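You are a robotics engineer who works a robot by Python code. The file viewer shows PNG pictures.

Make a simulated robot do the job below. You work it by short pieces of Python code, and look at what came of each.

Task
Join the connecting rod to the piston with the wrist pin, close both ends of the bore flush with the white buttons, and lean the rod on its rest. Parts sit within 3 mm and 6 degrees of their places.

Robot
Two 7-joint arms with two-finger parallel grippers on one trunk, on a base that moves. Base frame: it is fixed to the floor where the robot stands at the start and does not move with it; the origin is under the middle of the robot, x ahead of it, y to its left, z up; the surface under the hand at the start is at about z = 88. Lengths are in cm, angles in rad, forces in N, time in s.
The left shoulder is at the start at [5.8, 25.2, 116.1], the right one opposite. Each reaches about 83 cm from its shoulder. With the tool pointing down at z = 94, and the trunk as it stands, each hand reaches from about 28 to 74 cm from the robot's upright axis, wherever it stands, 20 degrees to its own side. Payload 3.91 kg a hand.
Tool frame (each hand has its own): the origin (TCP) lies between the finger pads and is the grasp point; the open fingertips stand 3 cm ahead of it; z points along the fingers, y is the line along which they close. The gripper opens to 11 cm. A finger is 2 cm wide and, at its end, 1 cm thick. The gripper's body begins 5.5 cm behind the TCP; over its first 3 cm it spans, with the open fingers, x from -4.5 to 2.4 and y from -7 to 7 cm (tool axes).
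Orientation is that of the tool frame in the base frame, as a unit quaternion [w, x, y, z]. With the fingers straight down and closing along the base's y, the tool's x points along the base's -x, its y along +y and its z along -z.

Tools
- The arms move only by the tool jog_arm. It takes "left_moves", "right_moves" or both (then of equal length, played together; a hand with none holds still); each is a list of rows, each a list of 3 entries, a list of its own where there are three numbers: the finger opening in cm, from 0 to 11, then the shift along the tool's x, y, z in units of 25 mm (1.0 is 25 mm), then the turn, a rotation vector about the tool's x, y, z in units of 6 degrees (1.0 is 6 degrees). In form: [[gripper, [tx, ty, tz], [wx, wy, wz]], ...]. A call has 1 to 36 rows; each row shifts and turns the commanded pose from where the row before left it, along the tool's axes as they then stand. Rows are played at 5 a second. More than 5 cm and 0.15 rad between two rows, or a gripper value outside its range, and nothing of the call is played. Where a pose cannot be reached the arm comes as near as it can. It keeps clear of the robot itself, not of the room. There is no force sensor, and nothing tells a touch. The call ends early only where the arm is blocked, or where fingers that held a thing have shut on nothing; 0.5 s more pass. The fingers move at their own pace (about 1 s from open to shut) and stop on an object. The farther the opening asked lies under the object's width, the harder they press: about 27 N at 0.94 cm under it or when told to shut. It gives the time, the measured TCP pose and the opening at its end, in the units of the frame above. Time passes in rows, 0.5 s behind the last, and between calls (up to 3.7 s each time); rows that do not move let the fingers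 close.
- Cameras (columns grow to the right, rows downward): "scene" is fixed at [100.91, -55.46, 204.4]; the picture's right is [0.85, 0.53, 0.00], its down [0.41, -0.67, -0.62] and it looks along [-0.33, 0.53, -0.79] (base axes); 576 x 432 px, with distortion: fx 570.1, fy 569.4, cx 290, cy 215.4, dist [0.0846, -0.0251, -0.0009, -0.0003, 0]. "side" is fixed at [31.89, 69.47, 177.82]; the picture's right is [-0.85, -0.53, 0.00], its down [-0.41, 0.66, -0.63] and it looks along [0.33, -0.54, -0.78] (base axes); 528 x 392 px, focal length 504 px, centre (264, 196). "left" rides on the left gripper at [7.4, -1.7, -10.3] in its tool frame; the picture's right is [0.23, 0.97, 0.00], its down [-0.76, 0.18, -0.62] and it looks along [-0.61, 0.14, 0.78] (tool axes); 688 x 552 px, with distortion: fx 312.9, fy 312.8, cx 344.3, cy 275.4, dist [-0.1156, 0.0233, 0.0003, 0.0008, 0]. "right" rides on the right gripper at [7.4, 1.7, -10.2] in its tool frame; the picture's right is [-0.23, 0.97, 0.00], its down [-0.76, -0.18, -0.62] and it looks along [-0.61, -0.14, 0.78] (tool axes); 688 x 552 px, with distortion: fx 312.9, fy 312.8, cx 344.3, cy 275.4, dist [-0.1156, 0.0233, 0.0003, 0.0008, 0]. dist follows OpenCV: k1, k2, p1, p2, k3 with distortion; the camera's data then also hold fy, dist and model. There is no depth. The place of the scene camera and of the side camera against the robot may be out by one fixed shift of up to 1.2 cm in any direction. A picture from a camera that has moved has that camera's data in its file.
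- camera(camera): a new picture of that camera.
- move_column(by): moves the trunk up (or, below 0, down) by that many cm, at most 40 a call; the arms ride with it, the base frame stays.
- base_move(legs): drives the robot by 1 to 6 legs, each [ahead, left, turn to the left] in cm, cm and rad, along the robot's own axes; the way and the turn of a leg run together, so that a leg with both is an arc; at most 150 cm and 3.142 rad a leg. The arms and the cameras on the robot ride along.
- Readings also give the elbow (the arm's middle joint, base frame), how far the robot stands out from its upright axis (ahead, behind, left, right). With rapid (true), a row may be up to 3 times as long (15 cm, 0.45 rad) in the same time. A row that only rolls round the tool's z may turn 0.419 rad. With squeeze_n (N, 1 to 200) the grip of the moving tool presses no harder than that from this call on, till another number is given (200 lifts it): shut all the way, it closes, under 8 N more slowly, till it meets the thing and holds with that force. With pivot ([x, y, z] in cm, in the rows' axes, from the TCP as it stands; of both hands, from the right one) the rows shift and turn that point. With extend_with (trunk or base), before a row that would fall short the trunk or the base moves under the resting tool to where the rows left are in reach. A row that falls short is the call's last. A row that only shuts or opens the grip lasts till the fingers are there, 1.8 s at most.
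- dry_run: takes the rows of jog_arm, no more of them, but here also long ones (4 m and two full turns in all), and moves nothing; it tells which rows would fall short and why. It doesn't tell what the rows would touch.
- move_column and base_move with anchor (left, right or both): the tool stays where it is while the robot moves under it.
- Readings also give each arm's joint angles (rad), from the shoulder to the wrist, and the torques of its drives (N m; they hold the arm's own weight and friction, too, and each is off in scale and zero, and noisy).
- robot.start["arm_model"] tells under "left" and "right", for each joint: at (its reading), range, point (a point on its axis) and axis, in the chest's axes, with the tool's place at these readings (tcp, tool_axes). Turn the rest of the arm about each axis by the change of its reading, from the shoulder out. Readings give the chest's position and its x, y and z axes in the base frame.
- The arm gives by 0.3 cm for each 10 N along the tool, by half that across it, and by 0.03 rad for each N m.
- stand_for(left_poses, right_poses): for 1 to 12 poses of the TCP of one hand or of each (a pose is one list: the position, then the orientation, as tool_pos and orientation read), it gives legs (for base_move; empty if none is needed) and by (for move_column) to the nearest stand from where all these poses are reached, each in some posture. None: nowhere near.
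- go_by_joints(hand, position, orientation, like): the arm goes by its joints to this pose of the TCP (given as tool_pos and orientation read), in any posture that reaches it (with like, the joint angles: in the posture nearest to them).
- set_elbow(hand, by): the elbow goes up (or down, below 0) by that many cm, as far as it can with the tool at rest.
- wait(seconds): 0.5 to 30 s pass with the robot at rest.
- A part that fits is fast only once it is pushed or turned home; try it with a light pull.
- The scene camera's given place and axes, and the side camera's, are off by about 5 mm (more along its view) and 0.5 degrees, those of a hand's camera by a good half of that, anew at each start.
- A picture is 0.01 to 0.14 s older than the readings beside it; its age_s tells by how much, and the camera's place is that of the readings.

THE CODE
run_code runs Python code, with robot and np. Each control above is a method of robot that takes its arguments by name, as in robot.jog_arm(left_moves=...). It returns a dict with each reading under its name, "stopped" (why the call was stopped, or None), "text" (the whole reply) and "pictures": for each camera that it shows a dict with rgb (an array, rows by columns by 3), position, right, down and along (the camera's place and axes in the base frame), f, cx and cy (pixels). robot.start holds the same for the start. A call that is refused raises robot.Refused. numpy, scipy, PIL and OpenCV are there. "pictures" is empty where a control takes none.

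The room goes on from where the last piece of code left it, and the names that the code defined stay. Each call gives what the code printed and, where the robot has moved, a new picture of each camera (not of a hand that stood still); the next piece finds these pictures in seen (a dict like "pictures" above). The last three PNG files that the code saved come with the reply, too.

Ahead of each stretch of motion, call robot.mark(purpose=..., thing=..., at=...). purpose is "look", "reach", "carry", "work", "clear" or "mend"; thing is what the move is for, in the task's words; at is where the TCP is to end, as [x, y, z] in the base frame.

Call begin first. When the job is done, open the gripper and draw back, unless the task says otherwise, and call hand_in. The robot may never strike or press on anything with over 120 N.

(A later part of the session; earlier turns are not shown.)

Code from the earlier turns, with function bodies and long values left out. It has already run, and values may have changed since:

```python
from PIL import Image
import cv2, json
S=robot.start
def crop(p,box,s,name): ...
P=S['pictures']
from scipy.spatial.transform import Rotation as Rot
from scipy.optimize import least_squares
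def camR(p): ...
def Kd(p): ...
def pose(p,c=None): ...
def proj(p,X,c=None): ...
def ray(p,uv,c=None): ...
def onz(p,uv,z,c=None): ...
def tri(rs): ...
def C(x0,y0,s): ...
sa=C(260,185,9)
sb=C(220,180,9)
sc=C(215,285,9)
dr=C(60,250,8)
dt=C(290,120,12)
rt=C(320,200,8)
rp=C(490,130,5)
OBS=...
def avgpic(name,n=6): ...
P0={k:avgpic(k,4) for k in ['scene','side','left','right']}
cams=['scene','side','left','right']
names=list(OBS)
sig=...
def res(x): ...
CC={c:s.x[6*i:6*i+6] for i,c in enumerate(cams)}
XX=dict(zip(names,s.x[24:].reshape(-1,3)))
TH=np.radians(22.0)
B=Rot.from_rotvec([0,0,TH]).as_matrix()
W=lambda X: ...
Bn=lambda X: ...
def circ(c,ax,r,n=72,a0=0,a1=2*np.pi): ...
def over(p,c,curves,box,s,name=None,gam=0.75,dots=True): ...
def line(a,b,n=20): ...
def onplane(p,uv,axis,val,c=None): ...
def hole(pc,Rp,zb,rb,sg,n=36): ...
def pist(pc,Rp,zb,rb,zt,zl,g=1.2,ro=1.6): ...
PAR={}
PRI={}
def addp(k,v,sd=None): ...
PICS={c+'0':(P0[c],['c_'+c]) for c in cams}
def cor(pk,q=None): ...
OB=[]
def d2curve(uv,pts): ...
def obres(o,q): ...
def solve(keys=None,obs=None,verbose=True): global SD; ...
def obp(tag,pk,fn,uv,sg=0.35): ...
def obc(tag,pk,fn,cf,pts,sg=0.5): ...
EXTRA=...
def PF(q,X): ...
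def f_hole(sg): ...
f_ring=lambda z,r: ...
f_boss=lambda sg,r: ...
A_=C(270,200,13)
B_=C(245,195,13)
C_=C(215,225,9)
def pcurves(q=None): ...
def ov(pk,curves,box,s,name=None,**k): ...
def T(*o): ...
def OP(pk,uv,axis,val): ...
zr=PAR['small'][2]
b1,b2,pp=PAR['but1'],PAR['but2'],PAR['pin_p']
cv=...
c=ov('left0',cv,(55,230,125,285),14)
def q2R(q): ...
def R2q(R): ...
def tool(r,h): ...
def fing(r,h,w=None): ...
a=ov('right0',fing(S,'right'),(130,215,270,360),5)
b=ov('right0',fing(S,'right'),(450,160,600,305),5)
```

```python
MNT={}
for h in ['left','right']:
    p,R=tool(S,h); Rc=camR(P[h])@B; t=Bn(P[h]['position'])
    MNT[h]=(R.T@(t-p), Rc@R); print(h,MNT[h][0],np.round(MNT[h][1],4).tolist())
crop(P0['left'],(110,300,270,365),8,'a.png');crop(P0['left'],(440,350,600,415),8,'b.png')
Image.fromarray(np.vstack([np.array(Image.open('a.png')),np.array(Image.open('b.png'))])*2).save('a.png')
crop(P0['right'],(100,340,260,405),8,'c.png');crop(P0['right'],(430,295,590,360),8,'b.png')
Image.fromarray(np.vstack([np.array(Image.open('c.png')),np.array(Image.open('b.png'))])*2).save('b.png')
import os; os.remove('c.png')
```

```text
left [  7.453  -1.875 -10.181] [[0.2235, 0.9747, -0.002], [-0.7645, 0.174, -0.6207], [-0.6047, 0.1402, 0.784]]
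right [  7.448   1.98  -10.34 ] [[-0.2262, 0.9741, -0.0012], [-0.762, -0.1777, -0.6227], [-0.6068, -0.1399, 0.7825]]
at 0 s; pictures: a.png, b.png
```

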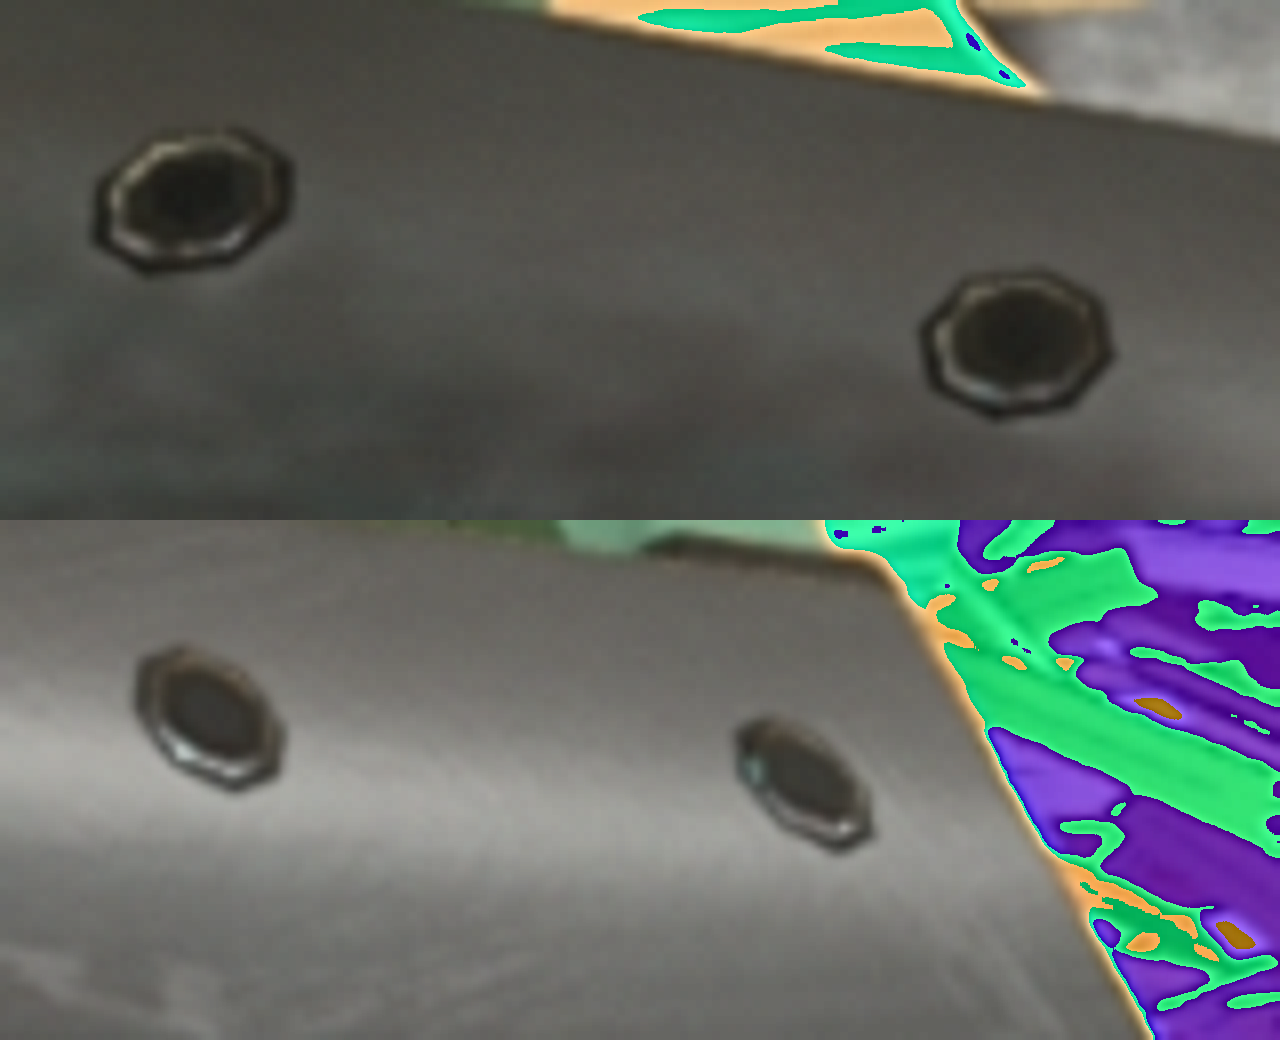

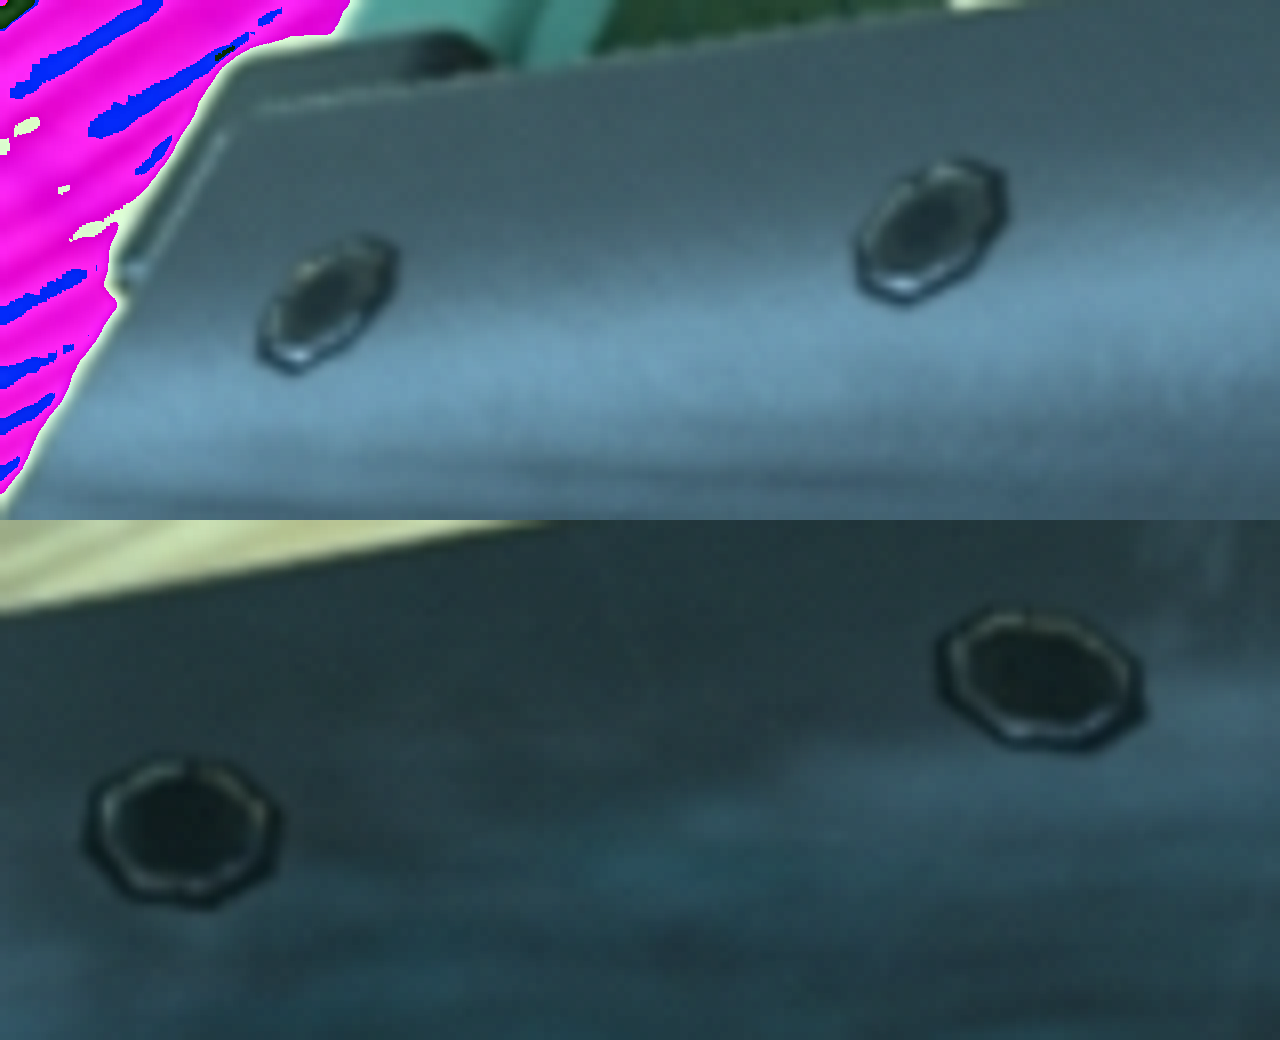

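```python
def nomM(h):
    sg=1 if h=='left' else -1; a=np.radians(13)*sg; e=np.radians(38.45)
    return np.array([7.4,-1.7*sg,-10.25]),np.array([[np.sin(a),np.cos(a),0],[-np.cos(e)*np.cos(a),np.cos(e)*np.sin(a),-np.sin(e)],[-np.sin(e)*np.cos(a),np.sin(e)*np.sin(a),np.cos(e)]])
def atpose(pic,h,p,R):
    t,M=nomM(h); d=dict(pic); d['position']=W(p+R@t); A=M@R.T@B.T; d['right'],d['down'],d['along']=A; return d
for h in ['left','right']: PICS[h+'0T']=(atpose(P0[h],h,np.zeros(3),np.eye(3)),['c_'+h])
addp('ft',[1.0,0.0,3.0],[.03,.05,.04]); addp('scr',[2.0,2.4,4.9,-6.6],[.5,2,2,2])
l1=C(110,300,8);l2=C(440,350-65,8);r1=C(100,340,8);r2=C(430,295-65,8)
for pk,uvs in [('left0T',[l1(194,198),l1(1016,340),l2(210,717),l2(804,783)]),('right0T',[r1(329,302),r1(931,229),r2(184,830),r2(1041,676)])]:
    for uv,(sg,i) in zip(uvs,[(-1,2),(-1,1),(1,1),(1,2)]):
        obp('scr',pk,(lambda q,sg=sg,i=i:np.array([q['scr'][0],sg*q['scr'][i],q['scr'][3]])),uv,0.3)
fc=lambda sx,sy,w:(lambda q:np.array([sx*q['ft'][0],sy*(w/2+q['ft'][1]),q['ft'][2]]))
fe=lambda sx,sy,w:(lambda q:line([sx*q['ft'][0],sy*(w/2+q['ft'][1]),3.2],[sx*q['ft'][0],sy*(w/2+q['ft'][1]),-5],30))
la=C(90,170,6);lb=C(410,220,6);ra=C(130,215,5);rb_=C(450-140,160,5)
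obp('tip','left0T',fc(1,-1,11),la(808,105),.5);obp('tip','left0T',fc(-1,-1,11),la(803,327),.7)
obp('tip','left0T',fc(1,1,11),lb(250,90),.5);obp('tip','left0T',fc(-1,1,11),lb(160,272),.5)
obp('tip','right0T',fc(1,-1,11),ra(514,76),.5);obp('tip','right0T',fc(-1,-1,11),ra(596,230),.5)
obp('tip','right0T',fc(1,1,11),rb_(770,98),.5);obp('tip','right0T',fc(-1,1,11),rb_(773,287),.5)
obc('fe','left0T',fe(-1,-1,11),la,[(710,490),(640,600),(590,685),(535,772)])
obc('fe','left0T',fe(-1,1,11),lb,[(207,395),(270,560),(340,745)])
obc('fe','right0T',fe(-1,-1,11),ra,[(565,310),(510,452),(450,610)])
obc('fe','right0T',fe(-1,1,11),rb_,[(830,380),(910,508),(995,645)])
for h in ['left','right']:
    p,R=tool(S,h); t,M=nomM(h); Rc=(camR(P[h])@B).T@M; pc_=Bn(P[h]['position'])-Rc@t
    print(h,p,pc_,Rot.from_matrix(Rc@R.T).as_rotvec())
    Rm=Rot.from_matrix([R,Rc]).mean().as_matrix()
    addp('n_'+h+'0',np.zeros(6),np.array([.08]*3+[.002]*3))
    PICS[h+'0']=(atpose(P0[h],h,(p+pc_)/2,Rm),['c_'+h,'n_'+h+'0'])
solve()
for o in OB[-24:]: print(o[0],o[1],obres(o,PAR))
```

```text
left [ 42.725   6.843 116.57 ] [ 42.597   6.711 116.491] [ 0.002  0.001 -0.002]
right [ 34.072 -26.558 117.42 ] [ 34.145 -26.284 117.518] [ 0.    -0.002 -0.001]
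rms 0.5634719740586204
c_scene [-0.277  0.223 -0.76  -0.001  0.002 -0.005] +- [0.502 0.542 0.572 0.004 0.004 0.003]
c_side [ 0.607 -0.097  0.659  0.002 -0.001 -0.003] +- [0.38  0.326 0.399 0.003 0.003 0.003]
c_left [ 0.198 -0.045 -0.006  0.    -0.003  0.002] +- [0.024 0.045 0.121 0.002 0.002 0.001]
c_right [-0.15   0.134  0.218  0.005  0.001 -0.007] +- [0.024 0.045 0.119 0.002 0.002 0.001]
b_nm [ 56.093 -13.69   89.245] +- [0.172 0.108 0.249]
b_np [56.128 -1.482 89.218] +- [0.171 0.1   0.249]
b_fp [70.442 -1.487 89.209] +- [0.237 0.116 0.251]
but1 [ 57.555 -32.386  90.311] +- [0.187 0.165 0.255]
but2 [ 57.142 -36.744  90.31 ] +- [0.186 0.181 0.255]
t_np [ 51.218 -27.377  89.267] +- [0.161 0.142 0.257]
t_nm [ 51.251 -39.485  89.262] +- [0.169 0.192 0.259]
small [91.285  5.777 90.525] +- [0.33  0.146 0.294]
big [90.569 20.222 90.488] +- [0.33  0.188 0.3  ]
pin_p [ 53.132 -29.594  91.133] +- [0.183 0.262 0.324]
sk_np [57.949 -4.751 97.548] +- [0.17  0.093 0.217]
sk_nm [ 58.096 -10.473  97.374] +- [0.179 0.1   0.222]
pc [61.803 -7.528] +- [0.188 0.097]
Rp [4.988] +- [0.029]
zb [93.24] +- [0.245]
rb [1.144] +- [0.036]
zt [97.532] +- [0.225]
zl [95.33] +- [0.233]
g [1.246] +- [0.024]
ro [1.852] +- [0.047]
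yaw [0.009] +- [0.01]
ft [0.971 0.023 2.999] +- [0.011 0.044 0.039]
scr [ 2.315  2.483  4.523 -6.299] +- [0.047 0.028 0.051 0.087]
n_left0 [ 0.009  0.009 -0.041  0.001  0.001  0.   ] +- [0.077 0.072 0.078 0.002 0.002 0.002]
n_right0 [ 0.014 -0.006  0.042  0.001 -0.001 -0.   ] +- [0.077 0.072 0.079 0.002 0.002 0.002]
bo+ side0 [-0.577 -0.16   0.059  0.059  0.049  0.71 ]
bi+ scene0 [-0.434 -0.183  0.007 -0.497]
bo- left0 [0.25  0.223 0.089 0.348]
bo+ left0 [0.354 0.322 0.163]
scr left0T [0.026 0.036]
scr left0T [-0.051  0.039]
scr left0T [-0.132 -0.047]
scr left0T [ 0.102 -0.076]
scr right0T [-0.226  0.036]
scr right0T [0.134 0.045]
scr right0T [ 0.141 -0.107]
scr right0T [-0.159  0.066]
tip left0T [-0.077 -0.086]
tip left0T [ 0.406 -0.213]
tip left0T [0.509 0.009]
tip left0T [0.039 0.194]
tip right0T [ 0.409 -0.255]
tip right0T [-0.022  0.033]
tip right0T [-0.023  0.13 ]
tip right0T [-0.147  0.178]
fe left0T [-0.625  0.005  0.001  0.634]
fe left0T [ 0.027 -0.039 -0.225]
fe right0T [-0.088 -0.069 -0.027]
fe right0T [ 0.148  0.156 -0.032]
at 0 s; pictures: none, as the robot has not moved
```

```python
AM=S['arm_model']
def rv(v): return Rot.from_rotvec(np.asarray(v,float)).as_matrix()
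def fk(h,q,ch):
    m=AM[h]; R=np.eye(3); t=np.zeros(3); pts=[];axs=[]
    for i in range(7):
        a=np.array(m['axis'][i]); a=a/np.linalg.norm(a); p=np.array(m['point'][i])
        pts.append(R@p+t); axs.append(R@a)
        Ri=cv2.Rodrigues(a*(q[i]-m['at'][i]))[0]; t=t+R@(p-Ri@p); R=R@Ri
    U,_,V=np.linalg.svd(np.array(m['tool_axes']).T)
    cp,cR=ch
    return cR@(R@np.array(m['tcp'])+t)+cp, cR@R@U@V, np.array(pts)@cR.T+cp, np.array(axs)@cR.T
def chest(r): 
    U,_,V=np.linalg.svd(np.array(r['chest axes']).T); return Bn(r['chest position']),B.T@U@V
def chest_at(u,v,head,dz=0):
    Rz=rv([0,0,head-TH]); return np.array([u,v,0])+Rz@[4.0,0,116.78+dz],Rz@np.array(S['chest axes']).T
def ik(h,q,p,R,ch,it=25,k0=0.03):
    q=np.array(q,float); rg=np.array(AM[h]['range']); mid=rg.mean(1); hw=(rg[:,1]-rg[:,0])/2
    for i in range(it):
        tp,tR,pts,ax=fk(h,q,ch); e=np.r_[(p-tp)/30,Rot.from_matrix(R@tR.T).as_rotvec()]
        if i>2 and np.linalg.norm(e)<1e-4: break
        J=np.r_[np.cross(ax,tp-pts).T/30,ax.T]; Ji=J.T@np.linalg.inv(J@J.T+1e-4*np.eye(6))
        dq=Ji@e+(np.eye(7)-Ji@J)@(-k0*((q-mid)/hw)**5*3)*(i<3)
        q=np.clip(q+dq*min(1,.3/np.abs(dq).max()),rg[:,0],rg[:,1])
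    return q,np.linalg.norm(e)
def interp(a,b,n,via=None):
    w=Rot.from_matrix(b[1]@a[1].T).as_rotvec()
    return [(a[0]+(b[0]-a[0])*s,rv(w*s)@a[1]) for s in np.linspace(0,1,n+1)[1:]]
def Rzx(z,x):
    z=np.array(z,float); z/=np.linalg.norm(z); x=np.array(x,float); x=x-z*(x@z); x/=np.linalg.norm(x); return np.stack([x,np.cross(z,x),z],1)
def track(h,q,poses,ch,pr=True):
    cur=fk(h,q,ch)[:2]; rg=np.array(AM[h]['range']); out={}
    for nm,ps in poses:
        worst=0; mm=9
        for p,R in interp(cur,ps,20):
            q,e=ik(h,q,p,R,ch); worst=max(worst,e); mm=min(mm,np.minimum(q-rg[:,0],rg[:,1]-q).min())
        cur=ps; f=fk(h,q,ch); out[nm]=q
        if pr: print(f'{nm:8s} err {worst:.3f} marg {mm:.2f}',np.round(q,2),'elb',np.round(f[2][3]),'wr',np.round(f[2][5]))
    return out
U_,V_,Z_=np.eye(3); d2r=np.radians
def gp(pt,R,off=(0,0,2.5)): return np.array(pt,float)-R@np.array(off,float),R
al=d2r(55)
RLp=Rzx([0,-np.sin(al),-np.cos(al)],-V_); RLf=Rzx([0,-np.cos(al),-np.sin(al)],V_); RLm=rv(np.array([0,-1,-1])/2**.5*np.pi/2)@RLp
print(RLm[:,0])
Lposes=[('pre',gp([88,24,97],RLp)),('pick',gp([90.6,19,89.5],RLp)),('lift',gp([86,19,100],RLp)),('mid',gp([75,8,113],RLm)),('above',gp([61.8,-7.5,114],RLf)),('fin',gp([61.8,-7.5,106.5],RLf))]
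def Rposes(sg,be=45,phi=45,az1=0,az2=45):
    b=d2r(be); s_,c_=np.sin(b),np.cos(b); ph=d2r(phi)
    Rpin=Rzx([0,c_,-s_],-V_*sg); pk=lambda az:Rzx([s_*np.cos(d2r(az)),s_*np.sin(d2r(az)),-c_],Z_*sg)
    Rl=Rzx([s_*np.sin(ph),-c_,-s_*np.cos(ph)],V_*sg)
    return [('pin',gp([53.1,-36,91.1],Rpin)),('pinins',gp([61.8,-13.5,93.2],Rpin)),('b1',gp([57.1,-36.7,90],pk(az1))),('b1ins',gp([61.8,-13,93.2],Rpin)),('b2',gp([57.5,-32.4,90],pk(az2))),('via',gp([50,-8,95],Rot.from_matrix([pk(az2),Rl]).mean().as_matrix())),('b2ins',gp([61.8,-2,93.2],Rl))]
ch=chest_at(17,12,0)
track('left',S['left_joint angles'],Lposes,ch)
for sg in (1,-1):
    print(sg); track('right',S['right_joint angles'],Rposes(sg),ch)
print('bench feet',OP('right0',(283,142),2,2),OP('left0',(163,103),2,2),OP('left0',(446,48),2,2),'blue',[OP('right0',uv,2,z) for uv in [(296,151),(505,3)] for z in (0,40,75)])
print('knees',T(('scene0',(495/3,790/3)),('side0',(330+455/3,1020/3))),'toe',OP('scene0',(435/3,1120/3),2,2))
```

```text
[-0.985  0.123  0.123]
pre      err 0.000 marg 0.13 [ 1.65  1.06 -1.22  1.14  2.32 -1.2   1.81] elb [ 59.  52. 111.] wr [ 88.  42. 109.]
pick     err 0.000 marg 0.56 [ 1.44  0.77 -0.85  0.87  2.01 -1.27  1.75] elb [ 61.  45. 104.] wr [ 91.  37. 102.]
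lift     err 0.000 marg 0.71 [ 1.4   0.94 -0.69  1.31  1.94 -1.3   2.11] elb [ 59.  50. 106.] wr [ 86.  37. 112.]
mid      err 0.000 marg 0.46 [ 1.72  0.76 -0.76  1.57  1.86 -1.54  1.13] elb [ 63.  44. 111.] wr [ 79.  23. 128.]
above    err 0.000 marg 0.47 [ 2.02  0.44 -1.12  1.82  1.59 -1.42  0.21] elb [ 65.  32. 118.] wr [ 62.   5. 132.]
fin      err 0.000 marg 0.60 [ 1.94  0.5  -1.26  1.9   1.49 -1.26  0.22] elb [ 65.  34. 115.] wr [ 62.   5. 124.]
1
pin      err 1.726 marg 0.00 [ 1.23  0.64 -0.34  1.19 -1.56  2.01 -3.  ] elb [ 26. -39.  99.] wr [ 53. -52. 106.]
pinins   err 1.688 marg 0.00 [ 1.31  0.37 -0.65  1.46 -1.57  1.72 -3.  ] elb [ 33. -33.  98.] wr [ 62. -29. 108.]
b1       err 2.346 marg 0.00 [ 2.97  0.59 -2.57  2.15 -2.86 -0.14 -3.  ] elb [ 23. -36. 138.] wr [ 47. -24. 122.]
b1ins    err 1.420 marg 0.00 [ 2.46  0.28 -2.57  1.47 -2.86 -0.92 -2.04] elb [ 38. -32. 128.] wr [ 62. -26. 110.]
b2       err 1.981 marg 0.00 [ 2.21  0.73 -2.23  1.04 -2.86 -1.47 -3.  ] elb [ 30. -42. 120.] wr [ 58. -51. 110.]
via      err 2.012 marg 0.00 [ 2.97 -0.4  -2.41  2.27 -2.86 -0.36 -3.  ] elb [ 36.  -7. 139.] wr [ 42.   0. 110.]
b2ins    err 1.867 marg 0.00 [ 2.97 -0.4  -2.57  1.16 -2.86 -1.41 -3.  ] elb [ 36.  -7. 139.] wr [ 65.   2. 133.]
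-1
pin      err 0.000 marg 0.15 [ 1.79  0.95 -1.54  1.22 -0.85  1.53 -1.76] elb [ 23. -45. 112.] wr [ 53. -51. 106.]
pinins   err 0.000 marg 0.50 [ 1.79  0.61 -1.48  1.46 -0.99  1.22 -1.27] elb [ 33. -40. 110.] wr [ 62. -29. 108.]
b1       err 0.000 marg 0.47 [ 1.73  1.24 -1.6   2.04 -2.28  0.68 -2.42] elb [ 14. -47. 112.] wr [ 42. -37. 105.]
b1ins    err 0.000 marg 0.47 [ 1.72  0.6  -1.38  1.47 -1.07  1.26 -1.22] elb [ 33. -39. 109.] wr [ 62. -28. 108.]
b2       err 0.898 marg 0.00 [ 1.03  0.93 -0.54  1.73 -1.55  1.19 -3.  ] elb [ 16. -43. 100.] wr [ 47. -43. 105.]
via      err 0.836 marg 0.00 [ 2.31  0.36 -1.93  2.44 -2.08  1.42 -2.36] elb [ 38. -33. 125.] wr [ 39.  -5. 113.]
b2ins    err 0.000 marg 0.01 [ 2.29 -0.39 -2.16  1.64 -1.9   1.74 -2.73] elb [ 45. -10. 123.] wr [ 51.  13. 104.]
bench feet [ 42.08  -60.995   2.   ] [ 41.512 -61.539   2.   ] [41.281 41.899  2.   ] blue [array([ 48.146, -59.785,   0.   ]), array([ 41.84 , -48.036,  40.   ]), array([ 36.322, -37.755,  75.   ]), array([49.022, 28.56 ,  0.   ]), array([42.441, 12.613, 40.   ]), array([36.683, -1.341, 75.   ])]
knees (array([16.437, -3.594, 64.081]), [3.42, 3.42]) toe [  4.529 -14.409   2.   ]
at 0 s; pictures: none, as the robot has not moved
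```

```python
from scipy.spatial import cKDTree
import itertools,time
def boxp(lo,hi,st=1.0):
    g=[np.linspace(a,b,max(2,int(np.ceil((b-a)/st))+1)) for a,b in zip(lo,hi)]
    X=np.array(list(itertools.product(*g))); m=((np.abs(X-lo)<1e-6)|(np.abs(X-hi)<1e-6)).any(1); return X[m]
def gcloud(h,w):
    cy=-1.7 if h=='left' else 1.7
    c=[boxp([-2.4,-5.8,-12],[2.4,5.8,-5.5]),boxp([-4.5,-2,-11],[-2.4,2,-6]),boxp([-1.5,-w/2-2,-7],[1.5,w/2+2,-4.5]),boxp([6,cy-2.2,-14.5],[11,cy+2.2,-9]),boxp([-4,-4,-15],[4,4,-12],2)]
    for s_ in (1,-1):
        a,b=sorted([s_*w/2,s_*(w/2+1)]); c.append(boxp([-1,a,1],[1,b,3])); a,b=sorted([s_*w/2,s_*(w/2+1.5)]); c.append(boxp([-1,a,-5],[1,b,1]))
    return np.vstack(c)
def armsph(h,q,ch):
    p,R,pts,ax=fk(h,q,ch)
    c=np.r_[line(pts[1],pts[3],7)[2:],line(pts[3],pts[5],7)]; r=np.r_[[5.5]*5,[6,5.5,5,6,6.8,6.8,5.5]]
    return p,R,c,r
def gapLR(ql,qr,ch,wl=8.6,wr=3):
    pl,Rl,cl,rl=armsph('left',ql,ch); pr,Rr,cr,rr=armsph('right',qr,ch)
    gl=gcloud('left',wl)@Rl.T+pl; gr=gcloud('right',wr)@Rr.T+pr; tl=cKDTree(gl); tr=cKDTree(gr)
    return tl.query(gr)[0].min(),min((tl.query(cr)[0]-rr).min(),(tr.query(cl)[0]-rl).min(),(np.linalg.norm(cl[:,None]-cr,axis=2)-rl[:,None]-rr).min())
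def bestik(h,q0,ps,ch):
    rg=np.array(AM[h]['range']); mid=rg.mean(1); hw=(rg[:,1]-rg[:,0])/2
    def f(q):
        tp,tR,pts,_=fk(h,q,ch); m=hw-np.abs(q-mid)
        return np.r_[(ps[0]-tp)*3,Rot.from_matrix(ps[1]@tR.T).as_rotvec()*100,np.exp(-m*3),max(0,103-pts[3][2])*.1]
    s=least_squares(f,np.clip(q0,rg[:,0]+.01,rg[:,1]-.01),bounds=(rg[:,0],rg[:,1]),max_nfev=60); return s.x,np.linalg.norm(s.fun[:6])/3,(hw-np.abs(s.x-mid)).min()
t0=time.time()
for (u,v,hd) in [(17,12,0),(17,20,0),(18,26,0),(21,14,.2),(21,20,.2),(25,12,.384),(25,18,.384)]:
    ch=chest_at(u,v,hd)
    a=bestik('left',[1.44,.77,-.85,.87,2,-1.27,1.75],Lposes[1][1],ch); b=bestik('left',[1.94,.5,-1.26,1.9,1.49,-1.26,.22],Lposes[-1][1],ch)
    c=bestik('right',[1.79,.95,-1.54,1.22,-.85,1.53,1.38],Rposes(1)[0][1],ch)
    print((u,v,hd),'pick',np.round(a[1:],2),'fin',np.round(b[1:],2),'pin',np.round(c[1:],2),np.round(c[0],2))
    for be,phi in [(45,45),(55,45),(55,55)]:
        d=bestik('right',[1.9,0,-1.4,1.6,-1.9,1.7,.4],Rposes(1,be,phi)[-1][1],ch)
        print('   ',be,phi,np.round(d[1:],2),np.round(d[0],2),np.round(gapLR(b[0],d[0],ch),1),np.round(fk('right',d[0],ch)[2][3]))
print(time.time()-t0)
def bp(ps): return [*map(float,W(ps[0])),*R2q(B@ps[1])]
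r=robot.stand_for(left_poses=[bp(p) for n,p in Lposes],right_poses=[bp(p) for n,p in Rposes(1,50,45)]); print(r['text'])
```

```text
(17, 12, 0) pick [0.   0.73] fin [0.   0.61] pin [0.   0.54] [ 1.93  0.94 -1.77  1.22 -0.73  1.46  1.32]
    45 45 [0.01 0.06] [ 2.2  -0.34 -2.09  1.64 -2.01  1.85  0.37] [4.2 1.2] [ 46. -12. 121.]
    55 45 [0.01 0.17] [ 2.21 -0.23 -2.05  1.79 -2.1   1.74  0.37] [4.3 1.3] [ 46. -16. 122.]
    55 55 [0.01 0.14] [ 2.2  -0.26 -2.11  1.83 -2.22  1.8   0.54] [5.7 2.8] [ 46. -15. 121.]
(17, 20, 0) pick [0.   0.82] fin [0.   0.69] pin [0.   0.33] [ 1.96  0.81 -1.93  0.77 -0.61  1.67  1.05]
    45 45 [0.   0.25] [ 2.27 -0.16 -2.18  1.82 -2.05  1.75  0.4 ] [4.2 1.5] [ 45. -10. 123.]
    55 45 [0.   0.34] [ 2.27 -0.03 -2.13  1.95 -2.18  1.66  0.37] [4.3 1.8] [ 44. -15. 123.]
    55 55 [0.   0.29] [ 2.26 -0.07 -2.2   1.99 -2.3   1.72  0.56] [5.7 3.4] [ 45. -13. 123.]
(18, 26, 0) pick [0.   0.85] fin [0.   0.51] pin [1.11 0.06] [ 1.87  0.62 -1.95  0.2  -0.6   1.94  0.8 ]
    45 45 [0.   0.29] [ 2.29  0.   -2.23  1.95 -2.14  1.72  0.4 ] [4.2 1.5] [ 45. -10. 124.]
    55 45 [0.   0.37] [ 2.27  0.15 -2.17  2.06 -2.28  1.64  0.34] [4.3 2.2] [ 43. -14. 123.]
    55 55 [0.   0.31] [ 2.27  0.11 -2.25  2.1  -2.42  1.7   0.54] [5.7 3.7] [ 44. -13. 123.]
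(21, 14, 0.2) pick [0.   0.78] fin [0.  0.6] pin [0.   0.54] [ 1.78  1.42 -1.61  1.5  -0.8   1.46  1.32]
    45 45 [0.  0.2] [ 2.36 -0.2  -2.23  1.98 -1.78  1.79  0.71] [ 4.2 -2.4] [ 54.  -9. 126.]
    55 45 [0.   0.29] [ 2.37 -0.1  -2.19  2.12 -1.93  1.72  0.71] [ 4.3 -1.6] [ 54. -12. 126.]
    55 55 [0.   0.22] [ 2.37 -0.17 -2.26  2.15 -2.01  1.78  0.91] [ 5.7 -0.9] [ 54. -10. 126.]
(21, 20, 0.2) pick [0.   0.76] fin [0.   0.42] pin [0.   0.42] [ 1.91  1.36 -1.78  1.23 -0.75  1.59  1.15]
    45 45 [0.   0.25] [ 2.38 -0.05 -2.3   2.12 -1.88  1.76  0.72] [ 4.2 -2.2] [ 54.  -8. 127.]
    55 45 [0.   0.27] [ 2.38  0.08 -2.26  2.24 -2.05  1.71  0.69] [ 4.3 -1.2] [ 53. -12. 127.]
    55 55 [0.01 0.22] [ 2.38 -0.01 -2.34  2.27 -2.14  1.78  0.91] [ 5.7 -0.7] [ 54.  -9. 126.]
(25, 12, 0.384) pick [0.   0.73] fin [0.   0.44] pin [0.   0.69] [ 1.04  1.88 -1.18  1.78 -0.56  1.23  1.08]
    45 45 [0.   0.22] [ 2.4  -0.19 -2.25  2.17 -1.59  1.78  0.99] [ 4.2 -4.4] [ 61.  -5. 127.]
    55 45 [0.   0.21] [ 2.42 -0.11 -2.23  2.3  -1.74  1.73  1.02] [ 4.3 -5.4] [ 61.  -7. 128.]
    55 55 [0.01 0.19] [ 2.41 -0.21 -2.29  2.31 -1.78  1.8   1.22] [ 5.7 -4.3] [ 61.  -4. 127.]
(25, 18, 0.384) pick [0.   0.62] fin [0.   0.26] pin [0.   0.66] [ 0.71  1.87 -0.98  1.54 -0.43  1.35  0.88]
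    45 45 [0.01 0.19] [ 2.42 -0.05 -2.34  2.32 -1.7   1.76  1.03] [ 4.2 -5.2] [ 62.  -3. 128.]
    55 45 [0.01 0.07] [ 2.43  0.05 -2.33  2.45 -1.87  1.73  1.04] [ 4.3 -5.5] [ 62.  -7. 128.]
    55 55 [0.01 0.06] [ 2.41 -0.08 -2.4   2.46 -1.91  1.8   1.27] [ 5.7 -5.2] [ 62.  -3. 127.]
2.0954415798187256
legs: None
by: None
at 0 s; pictures: scene, side
```

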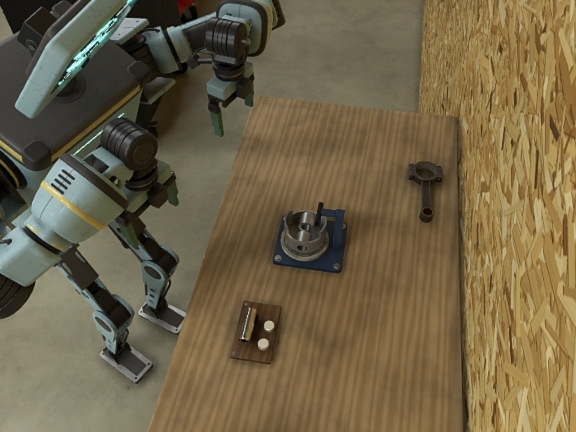

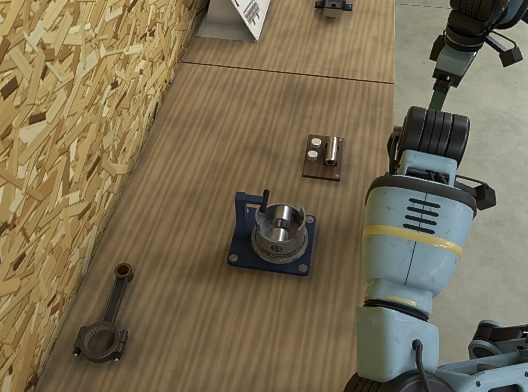

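```python
def rows(cur,poses,g):
    out=[]; g=np.broadcast_to(g,(len(poses),))
    for (p,R),gi in zip(poses,g):
        out.append([float(gi),[float(x) for x in cur[1].T@(p-cur[0])/2.5],[float(x) for x in Rot.from_matrix(cur[1].T@R).as_rotvec()/d2r(6)]]); cur=(p,R)
    return out
print(robot.stand_for(left_poses=[bp(p) for n,p in Lposes])['text'])
print(robot.stand_for(right_poses=[bp(p) for n,p in Rposes(1,50,45)[:5]])['text'])
for be,phi in [(50,45),(60,45),(60,30),(65,40)]:
    print(be,phi,robot.stand_for(right_poses=[bp(p) for n,p in Rposes(1,be,phi)[-1:]])['text'])
def dry(u,v,be,phi,az2=45):
    off=np.array([u,v,0.]); sh=lambda ps:(ps[0]-off,ps[1])
    L=[sh(p) for n,p in Lposes]; Rr=[sh(p) for n,p in Rposes(1,45,45)[:4]+Rposes(1,be,phi,0,az2)[4:]]
    r0=tool(S,'right'); pre=[(r0[0]+(Rr[0][0]+[0,0,8]-r0[0])*s,rv([0,0,-d2r(248)*s])@r0[1]) for s in (.25,.5,.75)]
    Rr=pre+[Rr[0]]*3+Rr[1:]; L=L+[L[-1]]*(len(Rr)-len(L))
    return robot.dry_run(left_moves=rows(tool(S,'left'),L,8.6),right_moves=rows(r0,Rr,3))
for a in [(17,12,55,45),(17,18,55,45),(17,18,62,45)]:
    print(a,dry(*a)['text'])
```

```text
legs: [[7.5, 22.5, 0.0], [0.0, 0.0, -0.524]]
by: -10.0
legs: [[15.0, 7.5, 0.0]]
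by: 0.0
50 45 legs: [[7.5, 15.0, 0.0]]
by: 0.0
60 45 legs: [[7.5, 15.0, 0.0]]
by: 0.0
60 30 legs: [[7.5, 15.0, 0.0]]
by: 0.0
65 40 legs: [[7.5, 15.0, 0.0]]
by: 0.0
(17, 12, 55, 45) right hand would fall short: row 12 (row 12: the arm would meet the other arm; short by 0.9 cm and 0.052 rad; another posture of the arm reaches the last pose; with extend_with the robot looks for a place from which the rows are in reach)
(17, 18, 55, 45) right hand would fall short: row 11 (row 11: joint 4 at its end (1 is at the shoulder); short by 1.3 cm and 0.035 rad; another posture of the arm reaches the last pose; with extend_with the robot looks for a place from which the rows are in reach)
(17, 18, 62, 45) right hand would fall short: row 11 (row 11: joint 4 at its end (1 is at the shoulder); short by 2.2 cm and 0.07 rad; another posture of the arm reaches the last pose; with extend_with the robot looks for a place from which the rows are in reach)
at 0 s; pictures: scene, side
```

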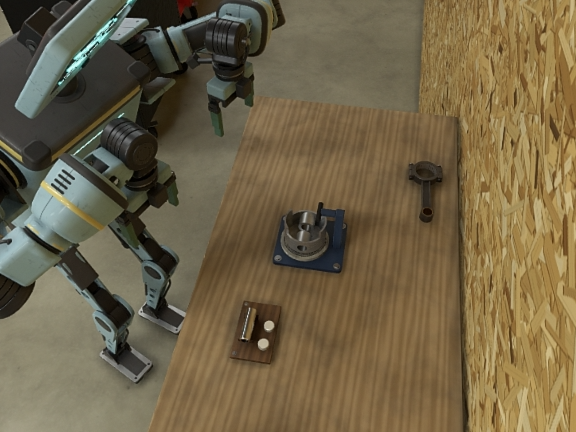

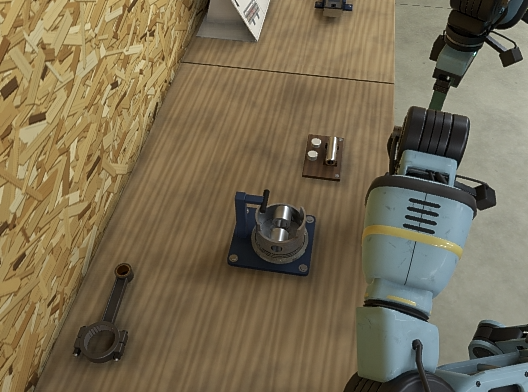

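```python
def Lp(al):
    al=d2r(al); Rp_=Rzx([0,-np.sin(al),-np.cos(al)],-V_); Rf=Rzx([0,-np.cos(al),-np.sin(al)],V_); Rm=rv(np.array([0,-1,-1])/2**.5*np.pi/2)@Rp_; Rp_=rv([0,0,.05])@Rp_
    return [gp([88,21,97],Rp_),gp([90.6,19,89.5],Rp_),gp([86,19,100],Rp_),gp([75,8,113],Rm),gp([61.8,-7.5,114],Rf),gp([61.8,-7.5,106.5],Rf)]
def dry(u,v,be,phi,az2=45,al=55,extra=0):
    off=np.array([u,v,0.]); sh=lambda ps:(ps[0]-off,ps[1])
    Q=Rposes(1,be,phi,0,az2); Ra,Rb=Q[4][1][1],Q[6][1][1]; w=Rot.from_matrix(Rb@Ra.T).as_rotvec()
    L=[sh(p) for p in Lp(al)]
    Rr=[p for n,p in Rposes(1,45,45)[:4]]+[Q[4][1],gp([54.5,-12,95],rv(w*.2)@Ra),gp([55,-2,95],rv(w*.5)@Ra),gp([61.8,1.0,93.5+extra],Rb),gp([61.8,-2.7,93.2],Rb)]
    Rr=[sh(p) for p in Rr]
    r0=tool(S,'right'); pre=[(r0[0]+(Rr[0][0]+[0,0,8]-r0[0])*s,rv([0,0,-d2r(248)*s])@r0[1]) for s in (.25,.5,.75)]
    Rr=pre+[Rr[0]]*3+Rr[1:]; L=L+[L[-1]]*(len(Rr)-len(L))
    return robot.dry_run(left_moves=rows(tool(S,'left'),L,8.6),right_moves=rows(r0,Rr,3))['text'].split('; another')[0].split('; with')[0][:170]
t0=time.time()
for uv in [(15,14),(17,14),(15,18)]:
  for bp_ in [(45,55),(50,50),(55,55),(60,50)]:
    print(uv,bp_,dry(*uv,*bp_),round(time.time()-t0))
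```

```text
(15, 14) (45, 55) right hand would fall short: row 13 (row 13: the arm would meet the robot's body; short by 0.5 cm and 0.052 rad; the last pose is in reach with the trunk moved by 5.0 cm 3
(15, 14) (50, 50) every row is in reach 4
(15, 14) (55, 55) every row is in reach 5
(15, 14) (60, 50) every row is in reach 6
(17, 14) (45, 55) right hand would fall short: row 13 (row 13: the arm would meet the robot's body; short by 0.7 cm and 0.07 rad; the last pose is in reach with the trunk moved by 5.0 cm 9
(17, 14) (50, 50) every row is in reach 10
(17, 14) (55, 55) every row is in reach 11
(17, 14) (60, 50) every row is in reach 12
(15, 18) (45, 55) every row is in reach 14
(15, 18) (50, 50) every row is in reach 15
(15, 18) (55, 55) every row is in reach 16
(15, 18) (60, 50) every row is in reach 17
at 0 s; pictures: scene, side
```

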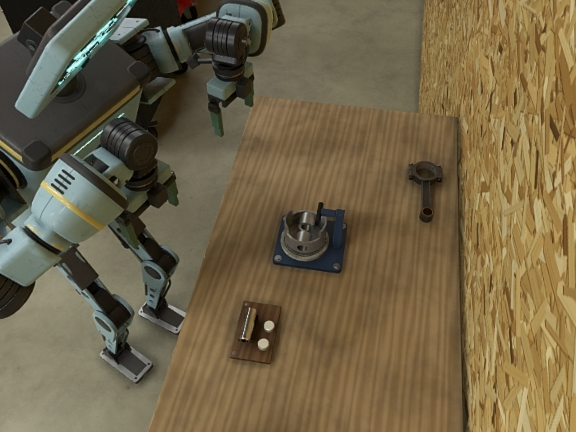

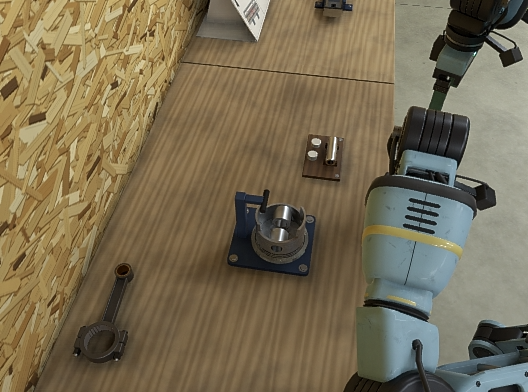

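```python
print('floor things',W(OP('scene0',(190,20),2,0)),W(OP('scene0',(12,32),2,0)))
print(dry(16,16,52,50))
def mark(purpose,thing,ps): robot.mark(purpose=purpose,thing=thing,at=[round(float(x),1) for x in W(ps[0])])
mark('reach','connecting rod',Lp(55)[1])
r=robot.base_move(legs=[[8.85,20.8,0]]); print(r['text']); last=r
def campose(pic,h):
    t,M=nomM(h); Rc=(camR(pic)@B).T@M; return Bn(pic['position'])-Rc@t,Rc
RD={}
def snap(h,key,r=None,n=4):
    r=r or last; pic=avgpic(h,n)
    if h in('scene','side'): PICS[key]=(pic,['c_'+h]); RD[key]=r; return
    p,R=tool(r,h); pc_,Rc=campose(pic,h); pf,Rf=fk(h,r[h+'_joint angles'],chest(r))[:2]
    print(key,'read',p,'cam-read',pc_-p,Rot.from_matrix(Rc@R.T).as_rotvec(),'fk-read',pf-p,Rot.from_matrix(Rf@R.T).as_rotvec())
    Rm=Rot.from_matrix([R,Rc]).mean().as_matrix(); pm=(p+pc_)/2
    addp('n_'+key,np.zeros(6),np.array([.08]*3+[.002]*3))
    PICS[key]=(atpose(pic,h,pm,Rm),['c_'+h,'n_'+key]); PICS[key+'T']=(atpose(pic,h,np.zeros(3),np.eye(3)),['c_'+h]); RD[key]=dict(r=r,pose=(pm,Rm),read=(p,R),cam=(pc_,Rc),fk=(pf,Rf))
snap('left','left1');snap('right','right1')
```

```text
floor things [-118.156  179.589    0.   ] [-198.805  112.866    0.   ]
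every row is in reach
clock: 2.3
left_tool_pos: [45.88, 43.28, 116.49]
left_orientation: [0.0, -0.001, 1.0, -0.001]
left_gripper_width: 11.01
left_joint angles: [2.297, 0.894, -1.264, 2.107, 2.035, -1.92, 1.33]
left_joint torques: [9.21, -1.25, 5.66, -2.64, -0.04, 0.13, -0.06]
left_elbow: [36.26, 69.99, 123.65]
right_tool_pos: [50.46, 9.21, 117.51]
right_orientation: [0.0, 0.002, 1.0, -0.001]
right_gripper_width: 11.0
right_joint angles: [2.276, 0.532, -1.274, 1.848, -1.199, 1.909, -1.721]
right_joint torques: [13.76, -0.66, 8.24, -3.17, -0.1, -0.12, -0.08]
right_elbow: [43.36, -18.74, 125.24]
trunk travel left (down, up): [-42.2, 9.2]
robot x, y, heading: [8.96, 20.72, -0.0]
stands out: [46.2, 28.1, 56.6, 46.3]
chest position: [12.78, 20.88, 116.9]
chest axes: [[0.9107, -0.0006, -0.413], [0.0, 1.0, -0.0013], [0.413, 0.0012, 0.9107]]
left1 read [ 58.752  22.942 116.49 ] cam-read [-0.048 -0.083  0.084] [-0.001 -0.001  0.001] fk-read [-0.032  0.045  0.023] [0.001 0.002 0.001]
right1 read [ 50.236 -10.363 117.51 ] cam-read [0.07  0.032 0.015] [ 0.003 -0.002 -0.   ] fk-read [-0.019 -0.06   0.025] [ 0.003 -0.001  0.001]
at 2 s; pictures: scene, right, left, side
```

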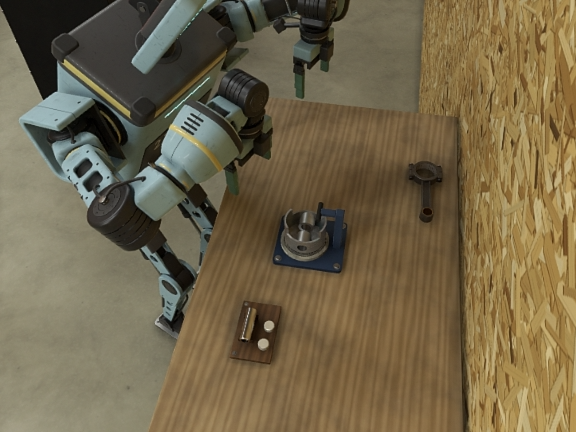

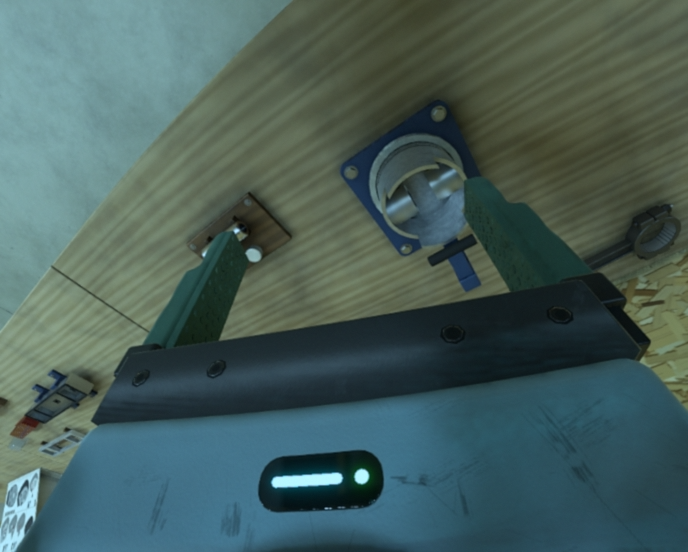

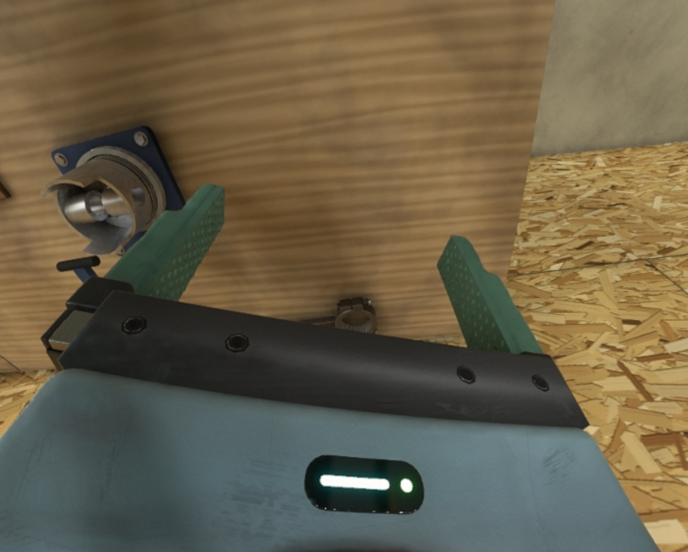

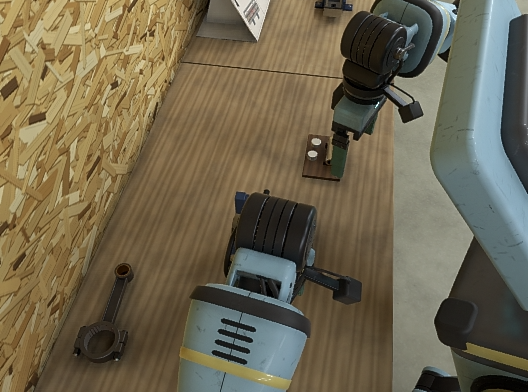

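```python
def pts_(): return np.array([PAR[k] for k in names])
ov('right1',pcurves()+[pts_()],(330,95,490,295),6,'a.png')
ov('left1',pcurves()+[pts_()],(35,115,185,285),6,'b.png')
a=ov('right1',[pts_()],(185,185,300,275),7);b=ov('right1',[pts_()],(573,190,688,280),7)
Image.fromarray(np.vstack([a,b])).save('c.png')
```

```text
at 2 s; pictures: a.png, b.png, c.png
```

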